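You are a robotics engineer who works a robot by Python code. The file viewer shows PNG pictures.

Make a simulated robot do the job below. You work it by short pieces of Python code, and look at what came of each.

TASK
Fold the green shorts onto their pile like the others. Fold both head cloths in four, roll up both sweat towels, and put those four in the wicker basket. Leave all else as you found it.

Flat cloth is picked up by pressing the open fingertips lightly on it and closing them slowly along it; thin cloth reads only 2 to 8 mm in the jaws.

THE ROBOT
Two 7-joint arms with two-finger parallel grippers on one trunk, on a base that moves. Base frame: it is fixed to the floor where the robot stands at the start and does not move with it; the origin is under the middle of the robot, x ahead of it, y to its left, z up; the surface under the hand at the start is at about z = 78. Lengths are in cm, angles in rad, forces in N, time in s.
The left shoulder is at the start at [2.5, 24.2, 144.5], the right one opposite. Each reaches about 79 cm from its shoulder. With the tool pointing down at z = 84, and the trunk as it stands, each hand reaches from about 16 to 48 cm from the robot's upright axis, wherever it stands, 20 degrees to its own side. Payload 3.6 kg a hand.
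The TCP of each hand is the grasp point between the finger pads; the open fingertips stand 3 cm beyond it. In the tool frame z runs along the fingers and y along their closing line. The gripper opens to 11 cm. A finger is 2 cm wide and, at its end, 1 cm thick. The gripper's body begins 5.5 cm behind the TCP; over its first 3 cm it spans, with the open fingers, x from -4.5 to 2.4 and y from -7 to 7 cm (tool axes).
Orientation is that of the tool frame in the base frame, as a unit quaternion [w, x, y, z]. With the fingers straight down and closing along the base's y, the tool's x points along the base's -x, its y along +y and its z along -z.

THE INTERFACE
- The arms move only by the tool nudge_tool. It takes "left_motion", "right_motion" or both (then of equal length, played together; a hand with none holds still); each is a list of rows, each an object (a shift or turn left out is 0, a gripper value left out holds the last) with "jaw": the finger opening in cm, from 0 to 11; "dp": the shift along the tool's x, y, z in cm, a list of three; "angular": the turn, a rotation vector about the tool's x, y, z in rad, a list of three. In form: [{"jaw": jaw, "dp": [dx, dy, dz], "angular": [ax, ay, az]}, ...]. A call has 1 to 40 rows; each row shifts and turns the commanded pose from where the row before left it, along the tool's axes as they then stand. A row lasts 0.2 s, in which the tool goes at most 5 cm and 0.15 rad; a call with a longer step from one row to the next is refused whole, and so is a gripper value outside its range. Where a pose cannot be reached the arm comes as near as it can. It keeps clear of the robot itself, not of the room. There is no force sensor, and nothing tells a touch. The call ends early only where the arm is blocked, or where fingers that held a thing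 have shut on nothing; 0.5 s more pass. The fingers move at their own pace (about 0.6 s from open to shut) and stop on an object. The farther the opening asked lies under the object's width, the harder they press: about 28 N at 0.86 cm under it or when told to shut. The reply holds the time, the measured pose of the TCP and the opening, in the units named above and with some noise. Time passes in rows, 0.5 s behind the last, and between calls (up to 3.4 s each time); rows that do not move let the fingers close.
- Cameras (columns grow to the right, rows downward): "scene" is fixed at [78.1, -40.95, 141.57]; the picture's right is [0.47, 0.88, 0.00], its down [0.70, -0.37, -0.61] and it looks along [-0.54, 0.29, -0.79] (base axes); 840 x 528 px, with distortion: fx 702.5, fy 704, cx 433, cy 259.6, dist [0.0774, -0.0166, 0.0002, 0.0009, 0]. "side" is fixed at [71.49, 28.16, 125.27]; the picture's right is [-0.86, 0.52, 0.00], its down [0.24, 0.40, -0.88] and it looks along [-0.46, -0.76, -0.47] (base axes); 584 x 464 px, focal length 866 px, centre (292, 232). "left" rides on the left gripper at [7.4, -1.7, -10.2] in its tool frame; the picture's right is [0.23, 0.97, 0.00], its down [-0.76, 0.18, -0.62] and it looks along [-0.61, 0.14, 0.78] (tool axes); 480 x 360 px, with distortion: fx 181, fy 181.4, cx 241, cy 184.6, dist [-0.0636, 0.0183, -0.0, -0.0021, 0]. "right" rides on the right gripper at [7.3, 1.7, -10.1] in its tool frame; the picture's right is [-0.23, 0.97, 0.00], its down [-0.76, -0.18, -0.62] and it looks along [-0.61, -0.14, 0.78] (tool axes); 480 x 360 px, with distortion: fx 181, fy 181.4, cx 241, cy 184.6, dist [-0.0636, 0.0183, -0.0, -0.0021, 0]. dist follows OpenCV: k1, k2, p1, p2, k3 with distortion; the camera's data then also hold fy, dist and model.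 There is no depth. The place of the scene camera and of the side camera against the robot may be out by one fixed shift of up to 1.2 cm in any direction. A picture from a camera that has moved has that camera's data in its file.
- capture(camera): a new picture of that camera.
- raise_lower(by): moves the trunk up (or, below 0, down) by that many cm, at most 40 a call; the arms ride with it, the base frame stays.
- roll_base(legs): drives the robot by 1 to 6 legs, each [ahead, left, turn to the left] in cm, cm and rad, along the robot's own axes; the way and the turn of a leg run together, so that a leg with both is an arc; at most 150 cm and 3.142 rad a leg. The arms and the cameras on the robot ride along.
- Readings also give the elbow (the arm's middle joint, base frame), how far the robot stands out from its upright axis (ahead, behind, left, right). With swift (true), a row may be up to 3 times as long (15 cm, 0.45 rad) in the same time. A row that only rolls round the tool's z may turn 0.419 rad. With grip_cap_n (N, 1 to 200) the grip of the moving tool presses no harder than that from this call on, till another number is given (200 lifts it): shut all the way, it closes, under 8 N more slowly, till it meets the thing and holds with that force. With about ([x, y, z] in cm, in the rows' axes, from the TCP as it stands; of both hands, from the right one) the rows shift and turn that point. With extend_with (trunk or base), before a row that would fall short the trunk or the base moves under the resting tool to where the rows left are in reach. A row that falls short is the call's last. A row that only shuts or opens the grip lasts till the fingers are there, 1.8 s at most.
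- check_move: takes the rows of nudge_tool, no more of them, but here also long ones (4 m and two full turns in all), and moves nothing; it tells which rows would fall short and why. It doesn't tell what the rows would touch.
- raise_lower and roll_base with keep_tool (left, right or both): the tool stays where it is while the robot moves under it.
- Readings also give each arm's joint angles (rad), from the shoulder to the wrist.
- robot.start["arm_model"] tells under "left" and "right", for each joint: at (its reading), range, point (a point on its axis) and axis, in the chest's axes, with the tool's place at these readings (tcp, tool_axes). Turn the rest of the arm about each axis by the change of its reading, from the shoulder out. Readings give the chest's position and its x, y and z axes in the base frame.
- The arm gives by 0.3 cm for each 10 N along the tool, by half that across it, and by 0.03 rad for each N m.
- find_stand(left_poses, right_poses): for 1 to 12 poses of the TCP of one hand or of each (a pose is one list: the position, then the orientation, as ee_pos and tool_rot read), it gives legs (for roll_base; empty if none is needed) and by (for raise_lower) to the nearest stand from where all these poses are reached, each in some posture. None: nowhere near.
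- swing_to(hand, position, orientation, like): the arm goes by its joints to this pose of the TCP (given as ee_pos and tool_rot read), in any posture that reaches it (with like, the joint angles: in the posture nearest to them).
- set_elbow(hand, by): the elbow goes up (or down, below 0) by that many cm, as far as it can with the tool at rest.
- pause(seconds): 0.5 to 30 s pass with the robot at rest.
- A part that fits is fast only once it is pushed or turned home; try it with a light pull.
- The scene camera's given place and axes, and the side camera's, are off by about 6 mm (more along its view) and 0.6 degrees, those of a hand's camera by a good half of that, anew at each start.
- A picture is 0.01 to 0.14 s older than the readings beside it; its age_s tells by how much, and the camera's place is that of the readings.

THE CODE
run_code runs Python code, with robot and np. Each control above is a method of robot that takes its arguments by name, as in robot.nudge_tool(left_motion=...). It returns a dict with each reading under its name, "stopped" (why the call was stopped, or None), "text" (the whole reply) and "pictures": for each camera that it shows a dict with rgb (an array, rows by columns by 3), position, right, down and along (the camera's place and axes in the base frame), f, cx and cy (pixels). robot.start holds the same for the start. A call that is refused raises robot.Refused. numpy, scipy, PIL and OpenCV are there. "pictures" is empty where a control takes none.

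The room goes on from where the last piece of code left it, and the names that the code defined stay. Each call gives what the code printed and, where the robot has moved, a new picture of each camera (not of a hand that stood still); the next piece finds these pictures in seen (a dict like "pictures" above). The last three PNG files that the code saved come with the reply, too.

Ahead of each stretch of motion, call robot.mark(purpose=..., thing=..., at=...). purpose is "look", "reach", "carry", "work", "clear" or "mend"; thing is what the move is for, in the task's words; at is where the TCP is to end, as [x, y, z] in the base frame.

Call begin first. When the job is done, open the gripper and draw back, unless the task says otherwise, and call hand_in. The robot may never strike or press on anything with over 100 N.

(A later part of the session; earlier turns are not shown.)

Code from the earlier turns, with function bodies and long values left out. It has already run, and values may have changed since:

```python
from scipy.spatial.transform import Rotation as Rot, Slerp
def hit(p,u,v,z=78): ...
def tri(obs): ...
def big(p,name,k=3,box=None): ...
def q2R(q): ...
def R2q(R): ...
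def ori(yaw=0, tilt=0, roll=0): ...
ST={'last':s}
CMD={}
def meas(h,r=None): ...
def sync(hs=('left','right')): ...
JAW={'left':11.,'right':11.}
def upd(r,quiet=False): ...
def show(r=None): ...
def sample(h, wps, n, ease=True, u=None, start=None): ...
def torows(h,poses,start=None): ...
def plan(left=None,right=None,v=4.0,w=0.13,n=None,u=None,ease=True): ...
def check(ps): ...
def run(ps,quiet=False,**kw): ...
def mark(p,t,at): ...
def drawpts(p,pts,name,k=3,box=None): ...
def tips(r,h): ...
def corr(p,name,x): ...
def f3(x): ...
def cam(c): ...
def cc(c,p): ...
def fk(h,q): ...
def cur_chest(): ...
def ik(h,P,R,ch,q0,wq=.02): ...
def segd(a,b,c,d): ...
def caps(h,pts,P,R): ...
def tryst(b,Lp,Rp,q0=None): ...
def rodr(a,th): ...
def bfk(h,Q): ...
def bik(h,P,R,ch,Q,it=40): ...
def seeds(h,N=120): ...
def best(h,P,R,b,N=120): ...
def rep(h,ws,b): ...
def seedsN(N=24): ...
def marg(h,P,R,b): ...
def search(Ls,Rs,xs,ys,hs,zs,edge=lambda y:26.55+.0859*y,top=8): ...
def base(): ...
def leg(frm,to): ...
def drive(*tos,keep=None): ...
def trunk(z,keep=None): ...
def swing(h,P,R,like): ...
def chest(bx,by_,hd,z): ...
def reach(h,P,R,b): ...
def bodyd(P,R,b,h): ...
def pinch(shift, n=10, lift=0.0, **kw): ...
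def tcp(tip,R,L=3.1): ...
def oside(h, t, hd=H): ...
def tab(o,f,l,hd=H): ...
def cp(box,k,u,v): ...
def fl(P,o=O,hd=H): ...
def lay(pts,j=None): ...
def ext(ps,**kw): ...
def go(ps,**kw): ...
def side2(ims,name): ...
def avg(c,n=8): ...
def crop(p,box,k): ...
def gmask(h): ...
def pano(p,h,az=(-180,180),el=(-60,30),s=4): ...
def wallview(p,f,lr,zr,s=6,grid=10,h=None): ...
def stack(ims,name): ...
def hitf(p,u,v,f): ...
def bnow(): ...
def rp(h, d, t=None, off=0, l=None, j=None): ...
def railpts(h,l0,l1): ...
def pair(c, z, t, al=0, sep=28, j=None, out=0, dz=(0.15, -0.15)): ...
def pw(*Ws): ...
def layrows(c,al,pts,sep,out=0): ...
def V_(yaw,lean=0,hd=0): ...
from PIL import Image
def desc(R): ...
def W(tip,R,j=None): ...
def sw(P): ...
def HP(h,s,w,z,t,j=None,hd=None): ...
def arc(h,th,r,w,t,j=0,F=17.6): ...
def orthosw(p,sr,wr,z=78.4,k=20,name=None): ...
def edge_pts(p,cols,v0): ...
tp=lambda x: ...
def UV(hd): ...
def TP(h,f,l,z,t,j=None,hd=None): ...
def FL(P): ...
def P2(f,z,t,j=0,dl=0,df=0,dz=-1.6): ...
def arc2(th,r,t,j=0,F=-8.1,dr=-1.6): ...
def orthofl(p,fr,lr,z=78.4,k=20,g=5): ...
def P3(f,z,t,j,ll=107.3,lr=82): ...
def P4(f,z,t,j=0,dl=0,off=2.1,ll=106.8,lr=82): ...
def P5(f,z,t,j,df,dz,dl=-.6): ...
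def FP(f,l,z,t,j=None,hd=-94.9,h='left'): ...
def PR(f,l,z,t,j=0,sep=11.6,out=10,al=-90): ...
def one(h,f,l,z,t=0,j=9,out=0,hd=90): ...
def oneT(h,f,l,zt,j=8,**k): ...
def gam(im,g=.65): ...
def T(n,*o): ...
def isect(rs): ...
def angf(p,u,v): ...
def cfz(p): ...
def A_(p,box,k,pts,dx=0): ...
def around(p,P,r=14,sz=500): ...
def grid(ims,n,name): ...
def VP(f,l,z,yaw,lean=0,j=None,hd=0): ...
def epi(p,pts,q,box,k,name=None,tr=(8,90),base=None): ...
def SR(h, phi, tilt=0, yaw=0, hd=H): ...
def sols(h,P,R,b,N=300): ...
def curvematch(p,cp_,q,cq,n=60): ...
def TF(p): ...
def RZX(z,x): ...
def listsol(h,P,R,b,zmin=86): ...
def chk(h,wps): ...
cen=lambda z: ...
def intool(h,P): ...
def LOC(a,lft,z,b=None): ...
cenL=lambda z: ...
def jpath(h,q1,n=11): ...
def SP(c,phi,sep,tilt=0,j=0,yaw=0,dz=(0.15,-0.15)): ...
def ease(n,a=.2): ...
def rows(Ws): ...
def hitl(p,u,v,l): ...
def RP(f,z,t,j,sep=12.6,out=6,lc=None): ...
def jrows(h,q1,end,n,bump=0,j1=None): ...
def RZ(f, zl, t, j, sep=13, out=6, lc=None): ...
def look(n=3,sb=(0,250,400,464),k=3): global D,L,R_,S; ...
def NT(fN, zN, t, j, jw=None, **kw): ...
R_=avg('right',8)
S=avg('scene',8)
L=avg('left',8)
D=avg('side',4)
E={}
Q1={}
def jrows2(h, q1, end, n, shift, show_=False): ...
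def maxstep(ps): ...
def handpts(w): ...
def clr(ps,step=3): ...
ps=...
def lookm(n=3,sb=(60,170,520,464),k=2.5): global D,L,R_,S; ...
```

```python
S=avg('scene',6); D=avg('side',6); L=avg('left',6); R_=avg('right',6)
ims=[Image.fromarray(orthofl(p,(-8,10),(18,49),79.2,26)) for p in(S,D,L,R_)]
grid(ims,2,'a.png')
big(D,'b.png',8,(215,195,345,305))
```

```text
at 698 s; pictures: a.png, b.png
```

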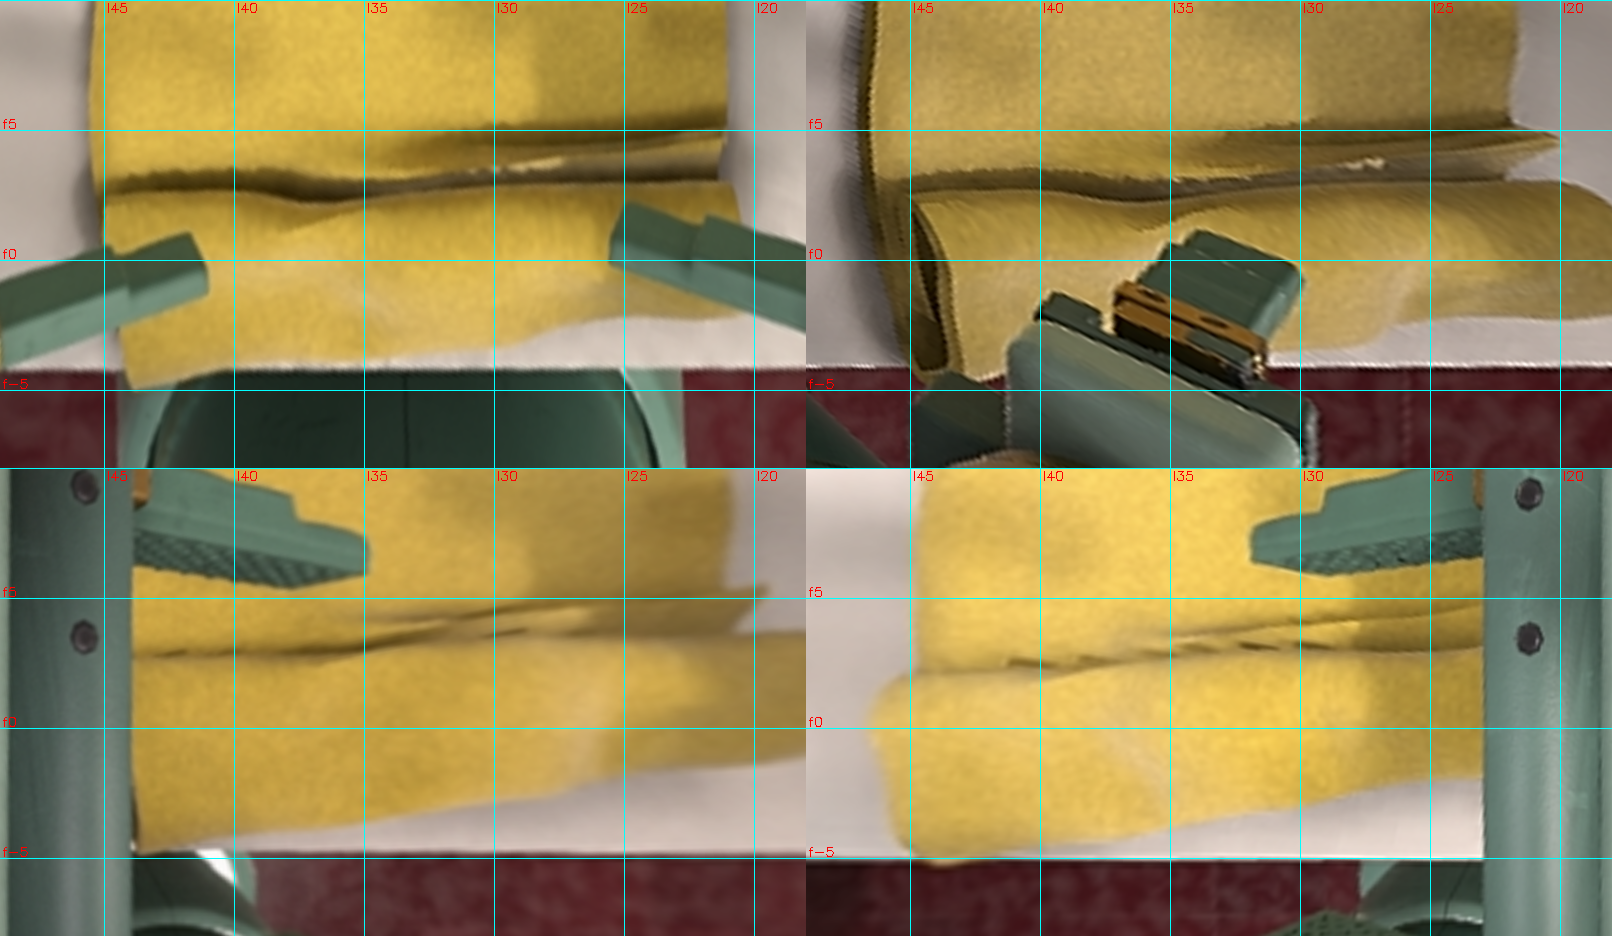

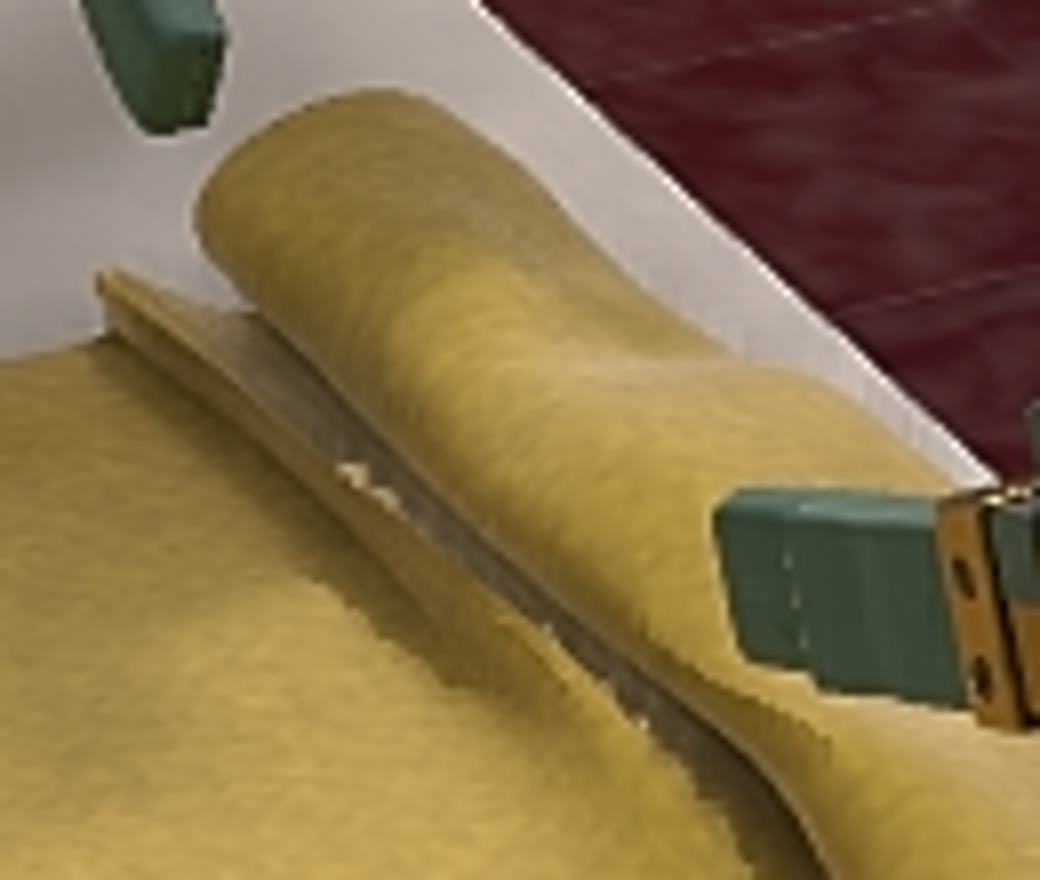

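```python
LM=33.0
def MW(h,f,z,phi,j,tilt=23,sep=12.5,jw=None,lc=None): 
    return SP((f,LM if lc is None else lc,z),phi,sep,tilt,j if jw is None else jw)[h]
ps=plan(left=[MW('left',-0.75,81.5,0,8.6),MW('left',-0.8,79.5,0,8.4)],right=[MW('right',0.15,82,0,6.6),MW('right',0.15,80.2,0,6.3)],v=1.4)
mark('reach','yellow sweat towel',ps['right'][-1][0])
go(ps); lookm()
```

```text
every row is in reach
t 700.2 stopped None base [-5.68, -36.32, -0.087] chest [-3.23, -36.48, 130.98] trunk [-42.3, 34.0] out [40.0, 32.0, 48.0, 48.0]
  left [ 28.57 -30.22  80.91] err [-0.03 -0.04  0.05] 0.005 jaw 8.41 q [0.56, 0.646, -1.393, 1.276, -0.798, 0.803, -2.36] el [15.3, 2.8, 107.8]
  right [ 27.97 -48.5   81.4 ] err [-0.02 -0.1   0.14] 0.005 jaw 6.19 q [0.559, 0.651, -1.356, 1.278, -0.845, 0.82, -2.32] el [8.5, -78.4, 107.89]
at 700 s; pictures: scene, right, left, side, b.png, c.png
```

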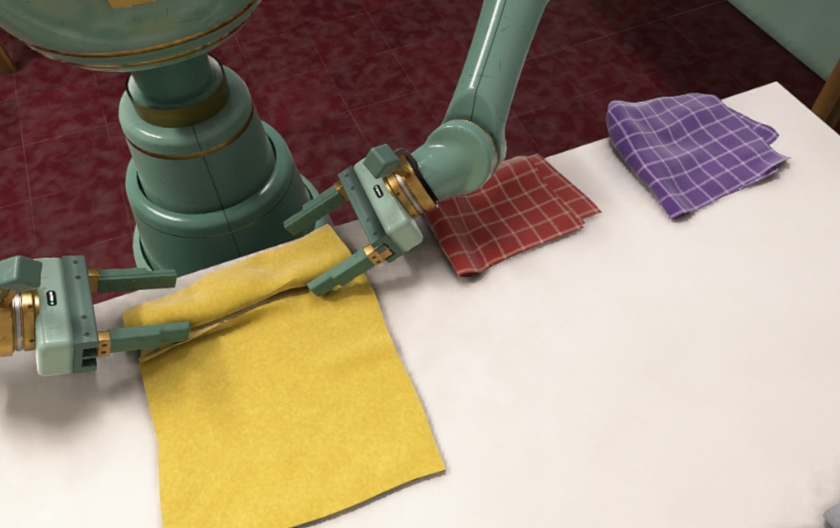

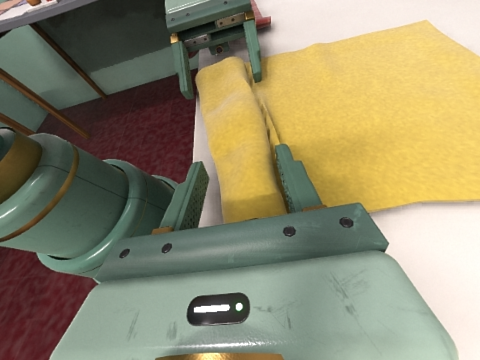

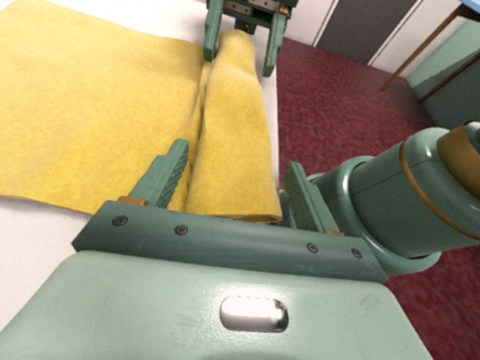

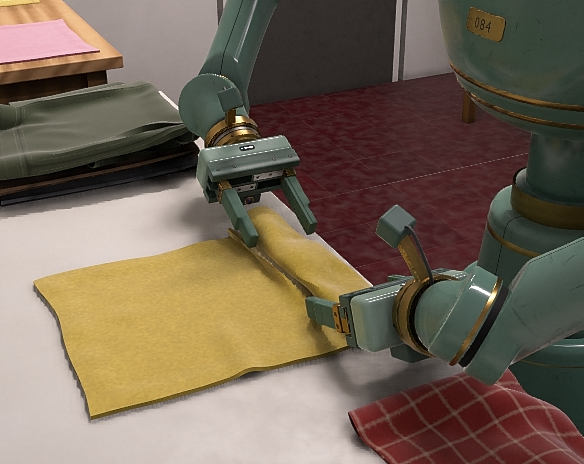

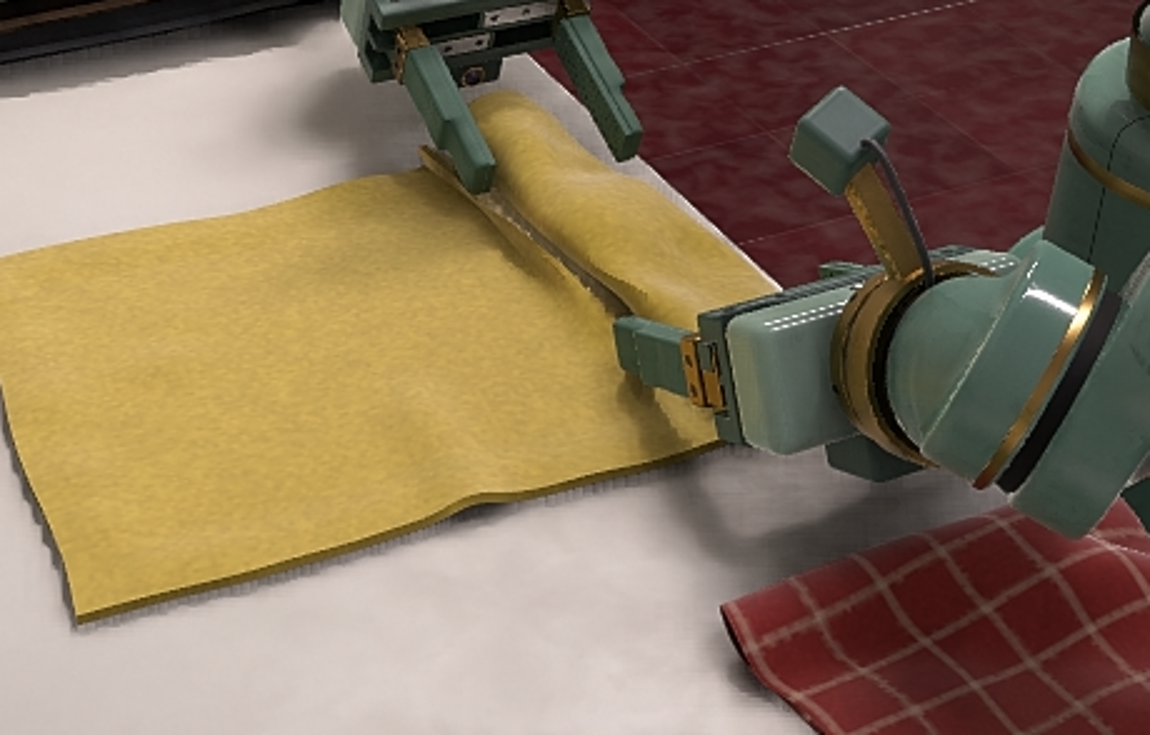

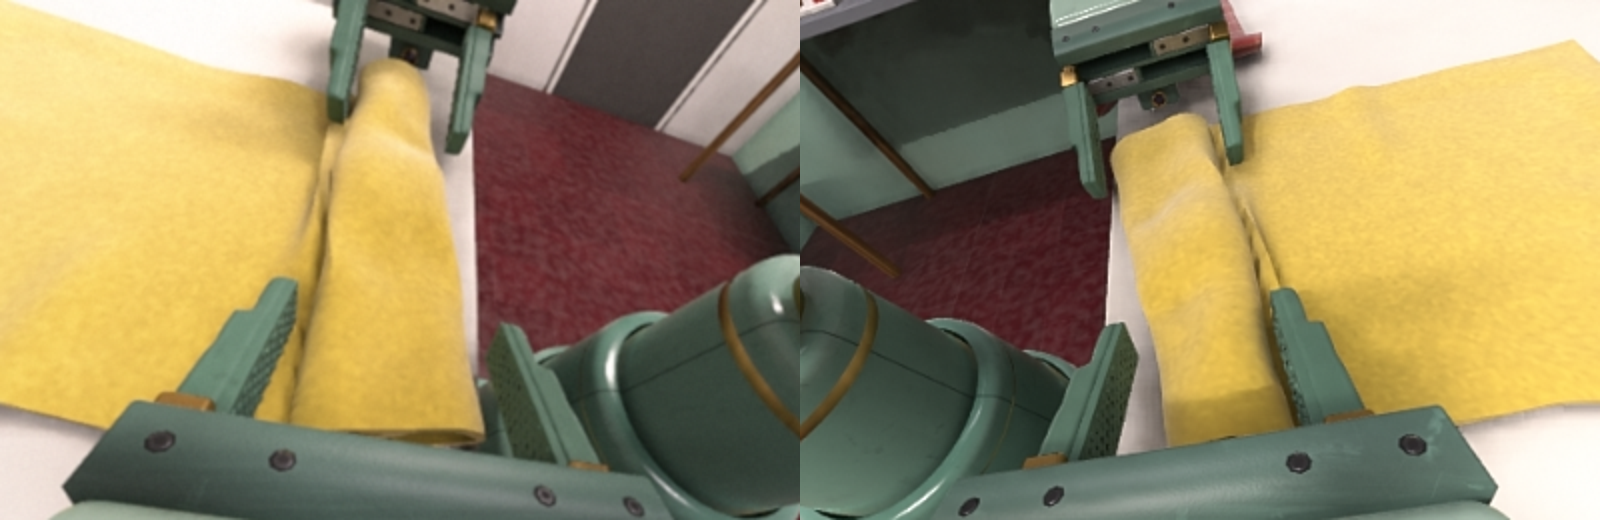

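```python
fr={'left':-4.8,'right':-2.7}
pl=[MW('left',fr['left']+j/2,z,0,j) for j,z in((8.0,79.3),(7.3,79.25),(6.6,79.25),(5.9,79.25),(5.2,79.25),(4.5,79.25))]
pr=[MW('right',fr['right']+j/2,z,0,j) for j,z in((5.7,80.1),(5.2,79.85),(4.7,79.6),(4.3,79.4),(3.9,79.35),(3.5,79.35))]
mark('work','yellow sweat towel',pr[-1][0])
run({'left':pl,'right':pr}); lookm()
```

```text
t 701.9 stopped None base [-5.68, -36.32, -0.087] chest [-3.23, -36.48, 131.0] trunk [-42.3, 34.0] out [39.0, 32.0, 48.0, 48.0]
  left [ 26.88 -30.04  80.66] err [ 0.02 -0.01  0.05] 0.005 jaw 4.46 q [0.541, 0.672, -1.417, 1.325, -0.757, 0.756, -2.381] el [14.72, 3.52, 107.91]
  right [ 26.86 -48.42  80.55] err [-0.03 -0.11  0.14] 0.003 jaw 3.52 q [0.525, 0.648, -1.346, 1.271, -0.84, 0.817, -2.353] el [7.8, -78.28, 107.37]
at 702 s; pictures: scene, right, left, side, b.png, c.png
```

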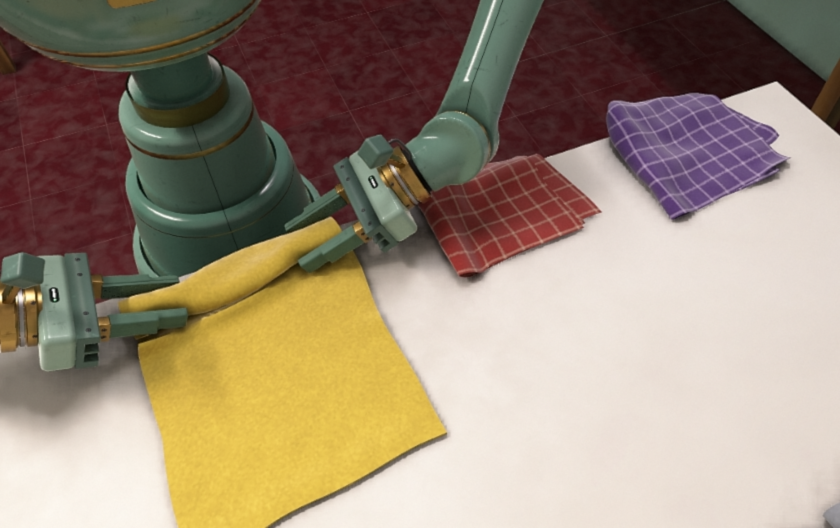

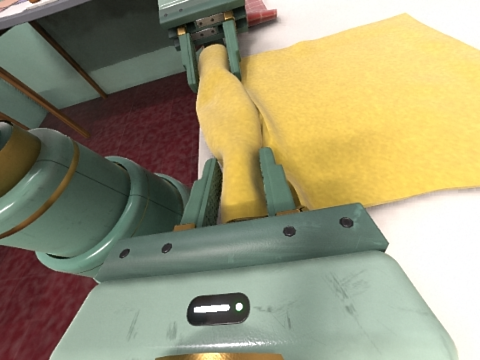

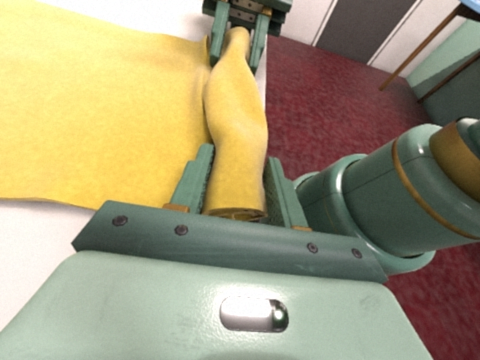

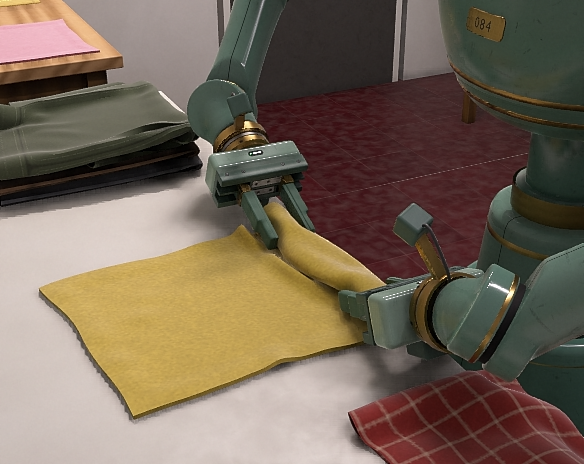

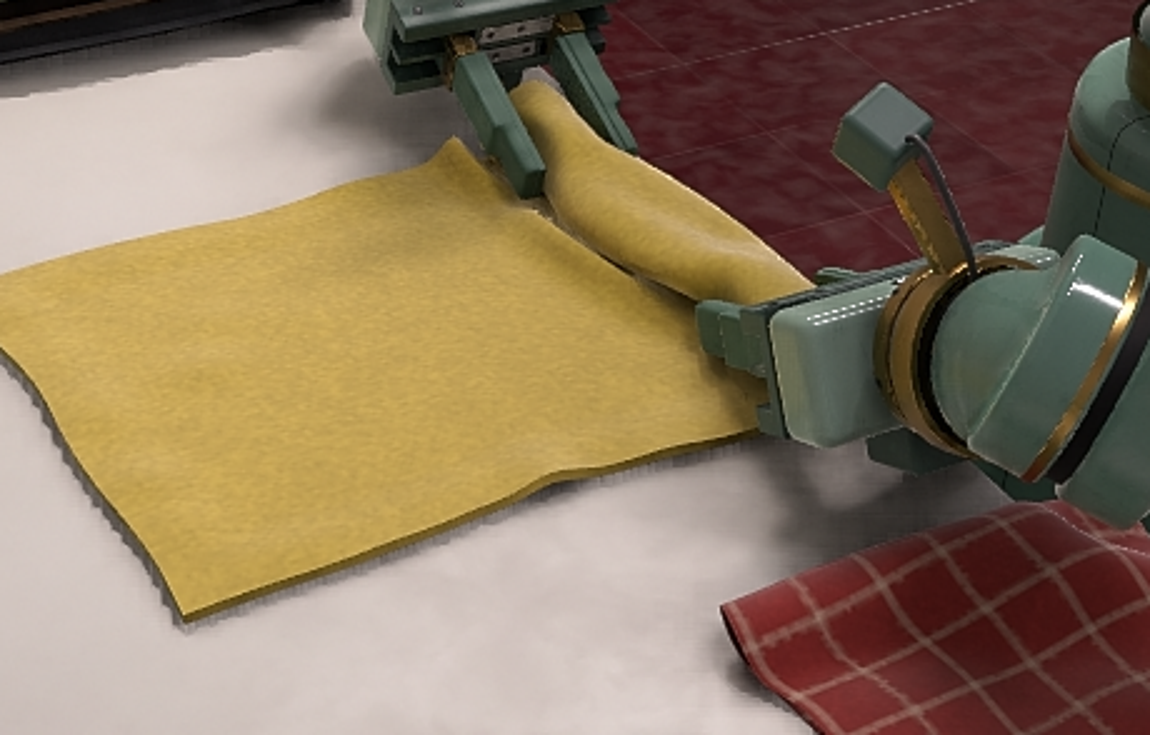

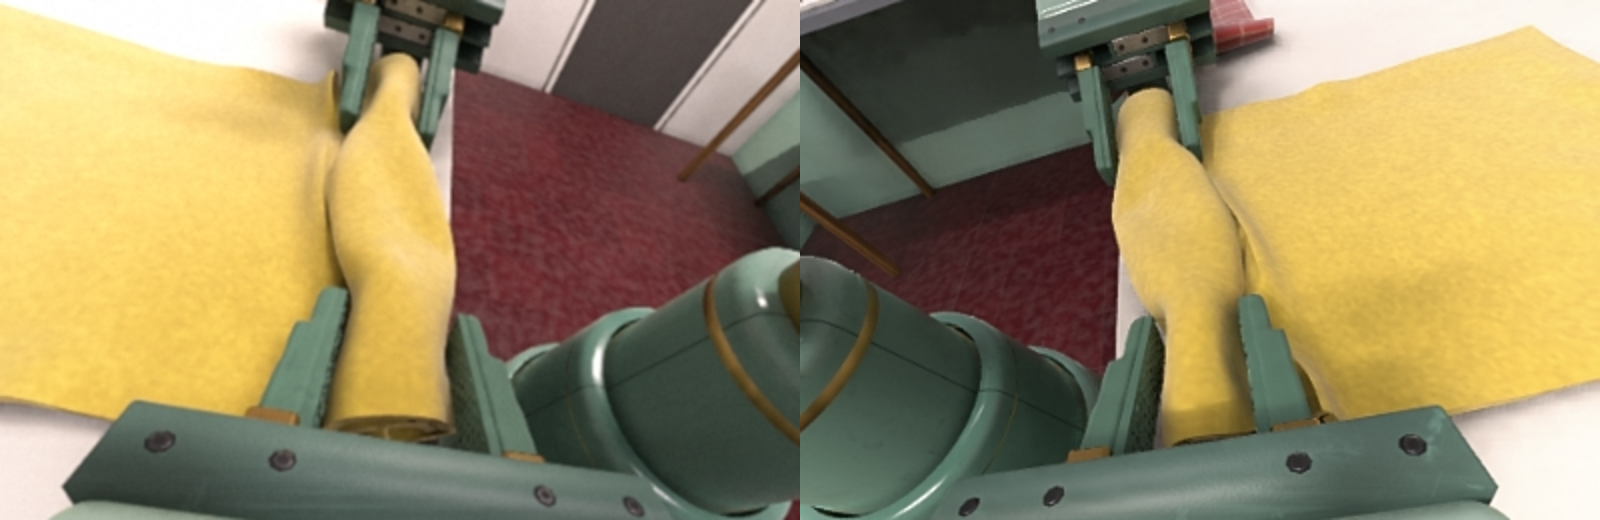

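```python
pl=[MW('left',fr['left']+.2+max(j,1.2)/2,79.3,0,j) for j in(3.8,3.1,2.4,1.7,1.0,0,0)]
pr=[MW('right',fr['right']+max(j,1.2)/2,79.35,0,j) for j in(3.1,2.6,2.1,1.6,1.0,0,0)]
run({'left':pl,'right':pr}); lookm()
```

```text
t 703.6 stopped None base [-5.68, -36.32, -0.087] chest [-3.24, -36.48, 131.0] trunk [-42.3, 34.0] out [38.0, 32.0, 49.0, 48.0]
  left [ 25.4  -29.94  80.68] err [-0.01 -0.03  0.02] 0.006 jaw 1.81 q [0.508, 0.695, -1.41, 1.372, -0.754, 0.723, -2.384] el [13.8, 4.19, 107.8]
  right [ 25.74 -48.31  80.56] err [-0.01 -0.1   0.15] 0.006 jaw 1.78 q [0.499, 0.665, -1.34, 1.307, -0.836, 0.794, -2.354] el [7.02, -78.7, 107.41]
at 704 s; pictures: scene, right, left, side, b.png, c.png
```

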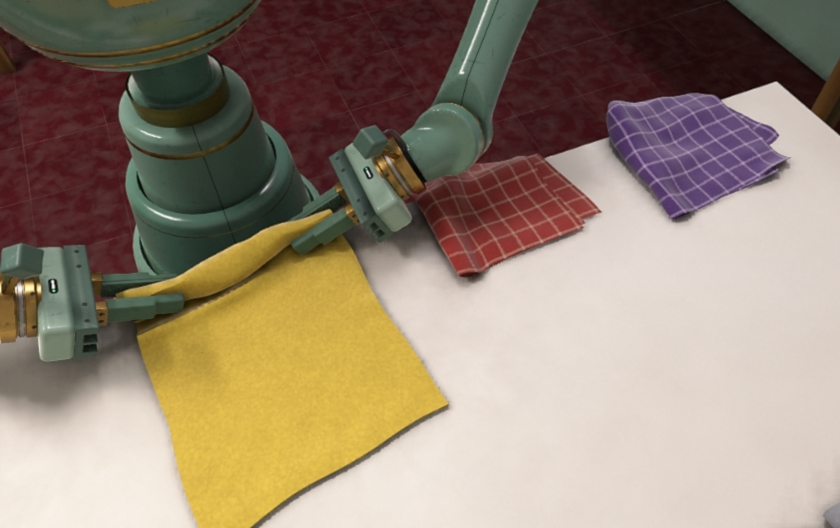

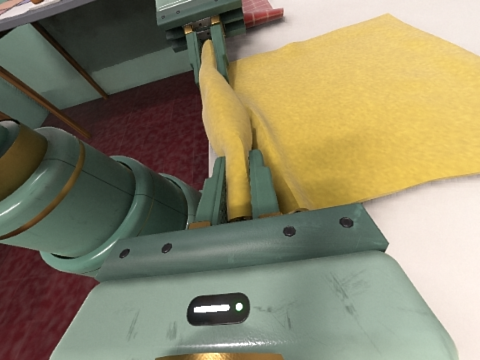

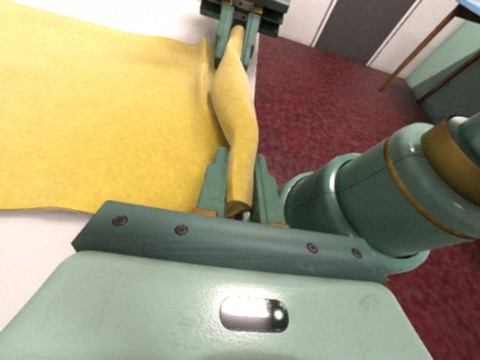

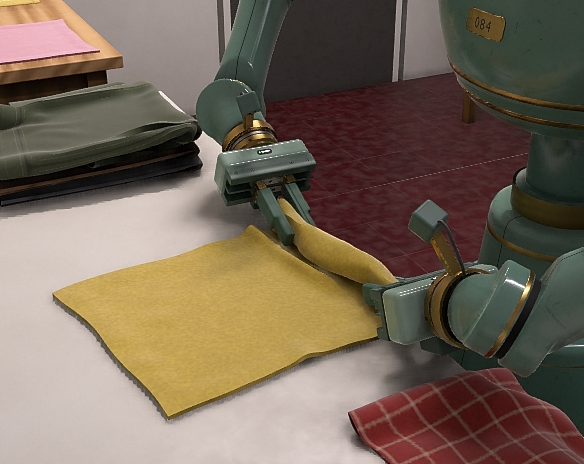

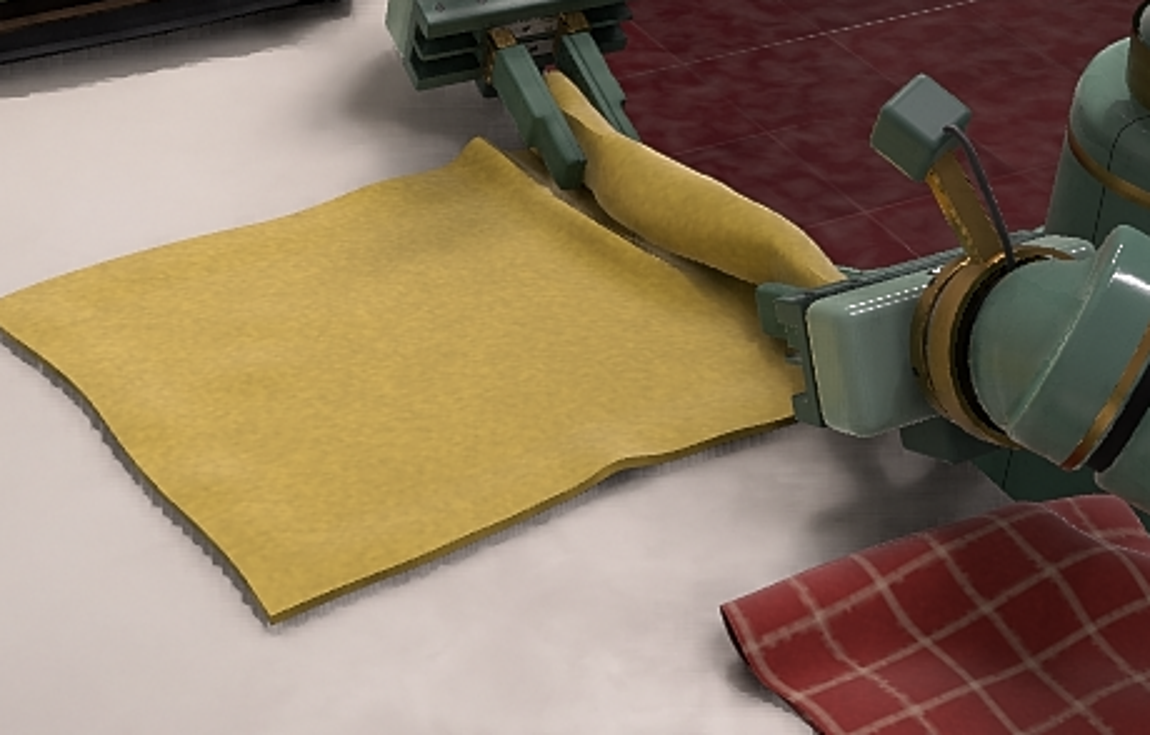

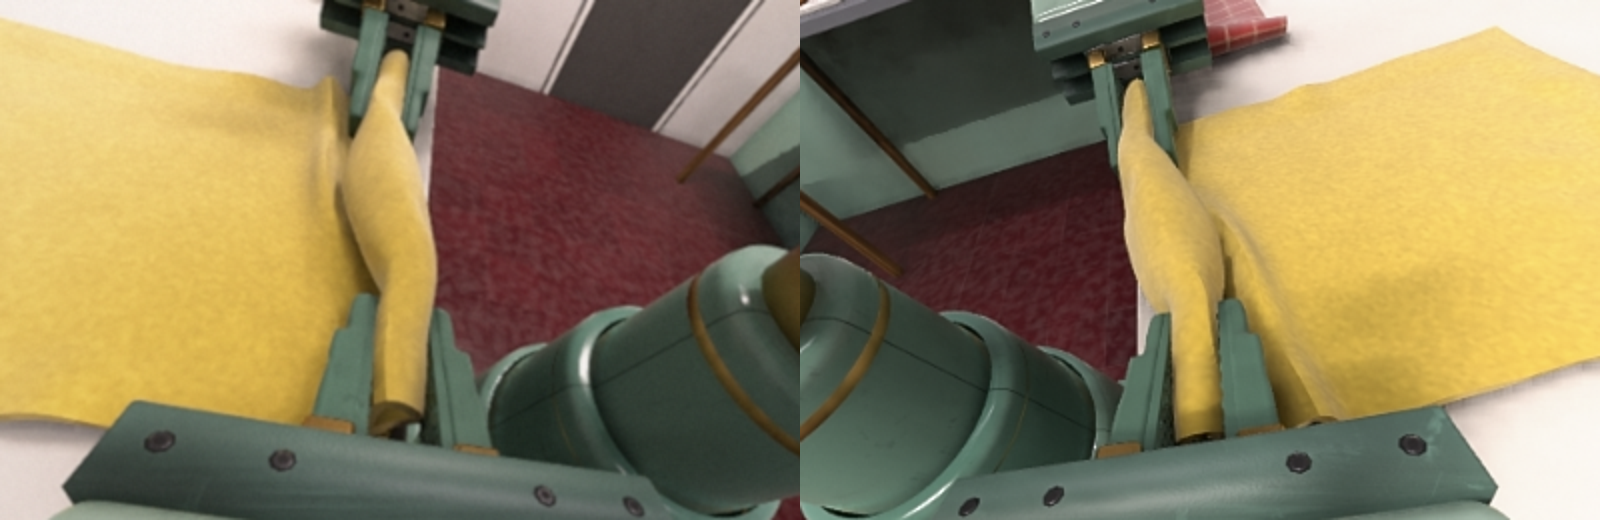

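```python
def MP(f,z,phi,tilt,j=0,sep=12.5,lc=None,dphi=0): return {'left':MW('left',f,z,phi-dphi/2,j,tilt,sep,lc=lc),'right':MW('right',f,z,phi+dphi/2,j,tilt,sep,lc=lc)}
ps=plan(**pw(MP(-2,83,0,21),MP(1.5,88,0,13),MP(5,91.5,0,5,sep=13)),v=2.2)
mark('work','yellow sweat towel',ps['right'][-1][0])
go(ps); lookm(sb=(60,60,520,464),k=2.2); big(S,'a.png',2,(0,130,560,528))
```

```text
every row is in reach
t 705.9 stopped None base [-5.68, -36.32, -0.087] chest [-3.2, -36.48, 130.95] trunk [-42.3, 34.0] out [45.0, 32.0, 49.0, 49.0]
  left [ 34.45 -30.32  92.01] err [ 0.03 -0.13  0.09] 0.004 jaw 1.79 q [0.639, 0.681, -1.26, 1.306, -0.679, 1.105, -2.449] el [17.1, 3.59, 109.59]
  right [ 32.83 -49.22  91.72] err [0.05 0.08 0.1 ] 0.005 jaw 1.72 q [0.613, 0.677, -1.222, 1.295, -0.716, 1.124, -2.445] el [9.7, -79.29, 109.19]
at 706 s; pictures: scene, right, left, side, b.png, c.png, a.png
```

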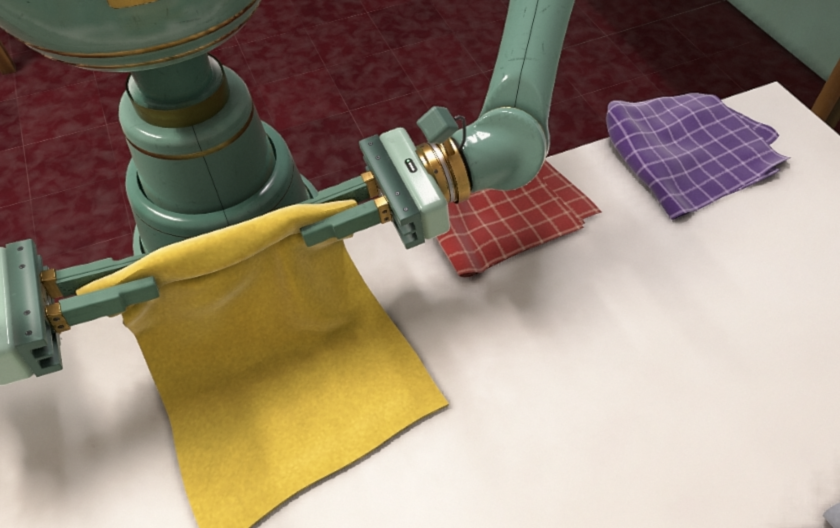

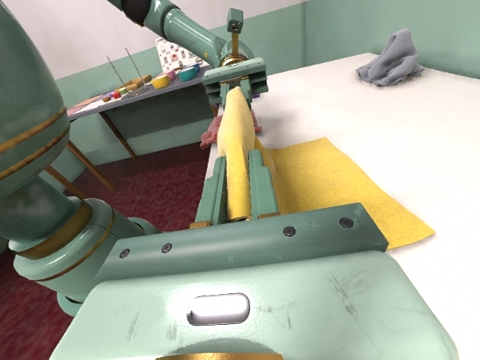

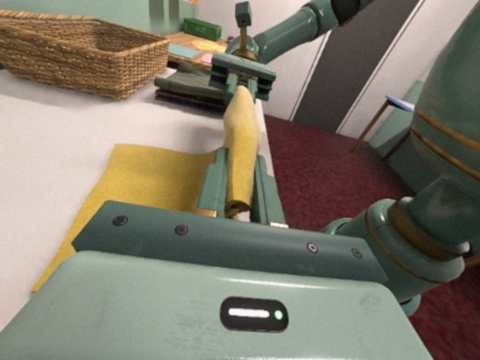

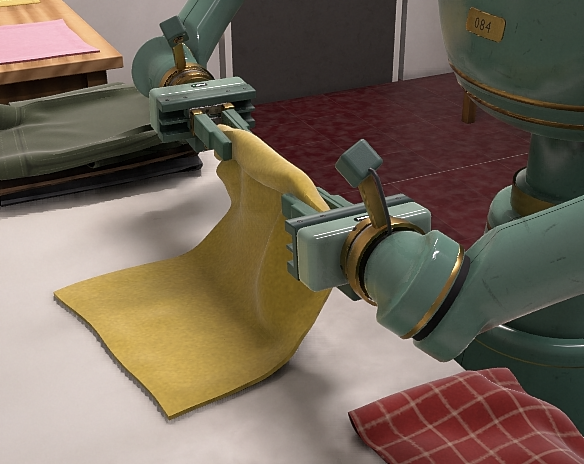

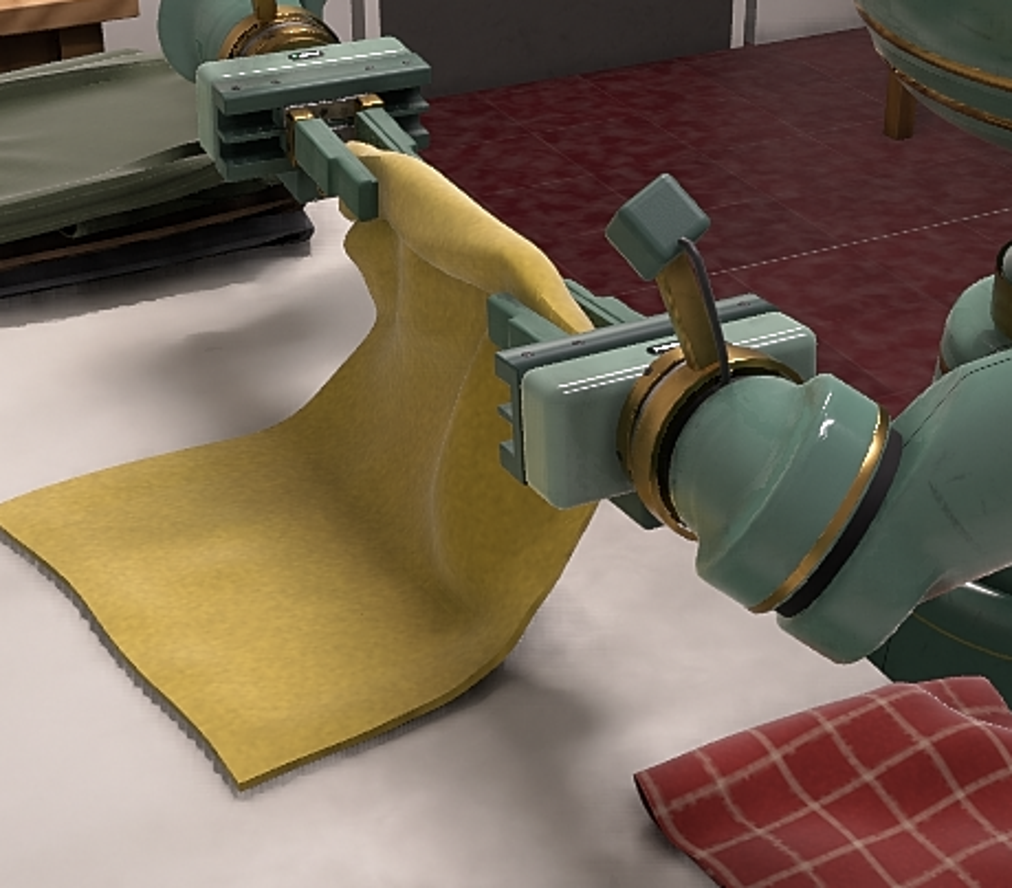

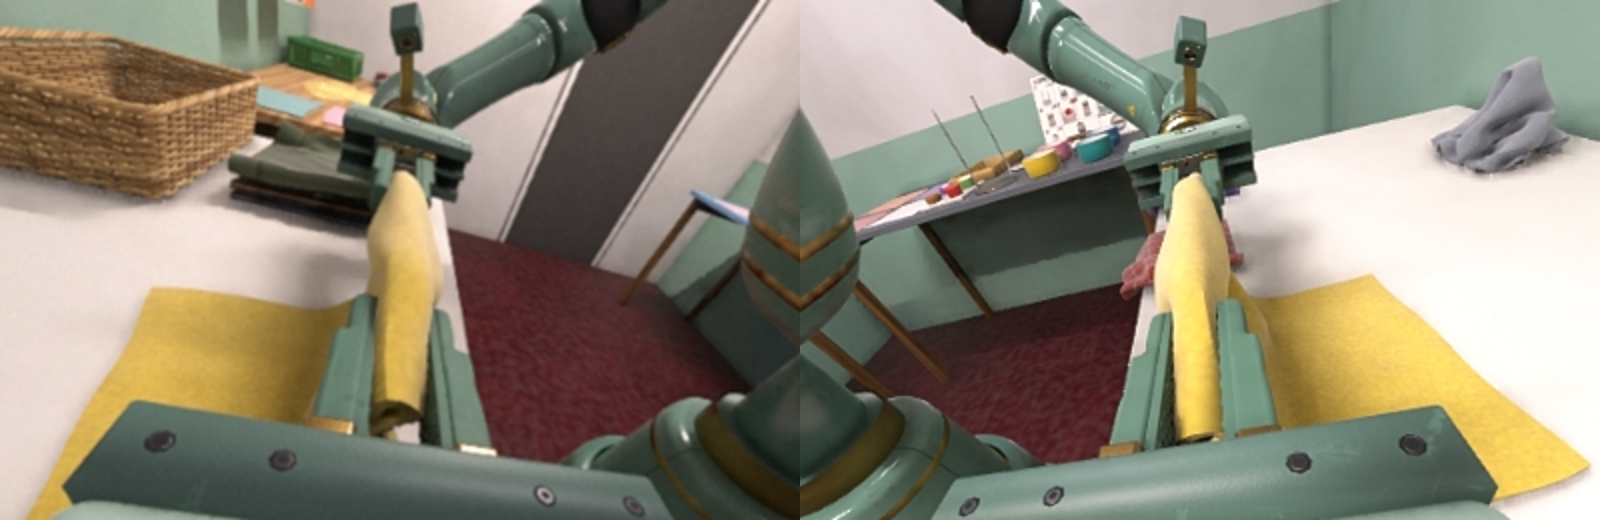

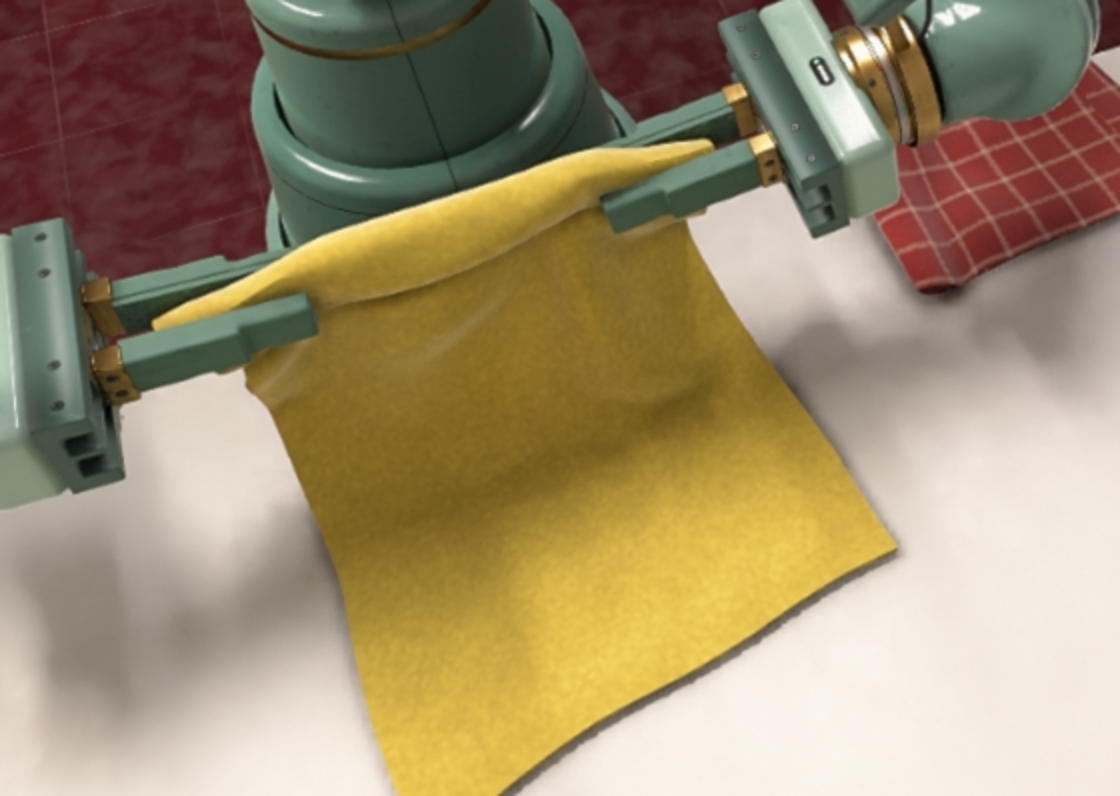

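```python
def windrows(f,z,tilt,sep,pl,pr,n,a=.15,j=0):
    t=ease(n,a); out={'left':[],'right':[]}
    for u in t:
        out['left'].append(MW('left',f,z,np.interp(u,np.linspace(0,1,len(pl)),pl),j,tilt,sep)); out['right'].append(MW('right',f,z,np.interp(u,np.linspace(0,1,len(pr)),pr),j,tilt,sep))
    return out
ps=windrows(5,91.5,5,13,[0,55,140,225,310],[0,85,170,255,340],20)
print(maxstep(ps)); c=check(ps)
```

```text
{'left': (np.float64(0.0), np.float64(0.349)), 'right': (np.float64(0.0), np.float64(0.349))}
every row is in reach
at 706 s; pictures: scene, side
```

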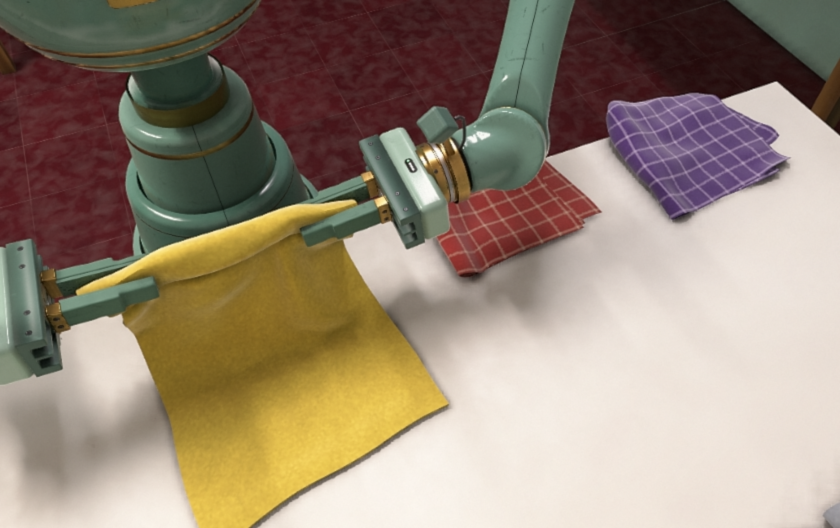

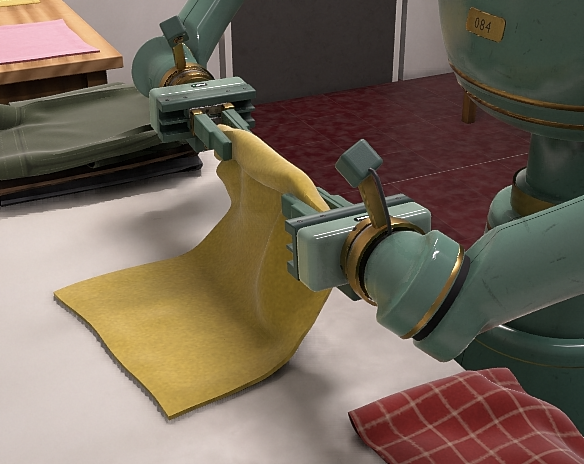

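```python
run(ps); lookm(sb=(60,60,520,464),k=2.2); big(S,'a.png',2,(0,130,560,528))
```

```text
t 710.7 stopped None base [-5.68, -36.32, -0.087] chest [-3.23, -36.47, 130.98] trunk [-42.3, 34.0] out [46.0, 32.0, 48.0, 47.0]
  left [ 34.45 -30.32  91.92] err [ 0.03 -0.13 -0.  ] 0.009 jaw 0.94 q [1.162, 0.609, -2.196, 1.297, 0.222, 1.159, 2.37] el [25.3, 1.29, 117.21]
  right [ 32.73 -49.27  91.7 ] err [-0.05  0.03  0.08] 0.007 jaw 0.92 q [1.213, 0.579, -2.309, 1.295, 0.318, 1.204, 2.812] el [19.51, -78.0, 118.0]
at 711 s; pictures: scene, right, left, side, b.png, c.png, a.png
```

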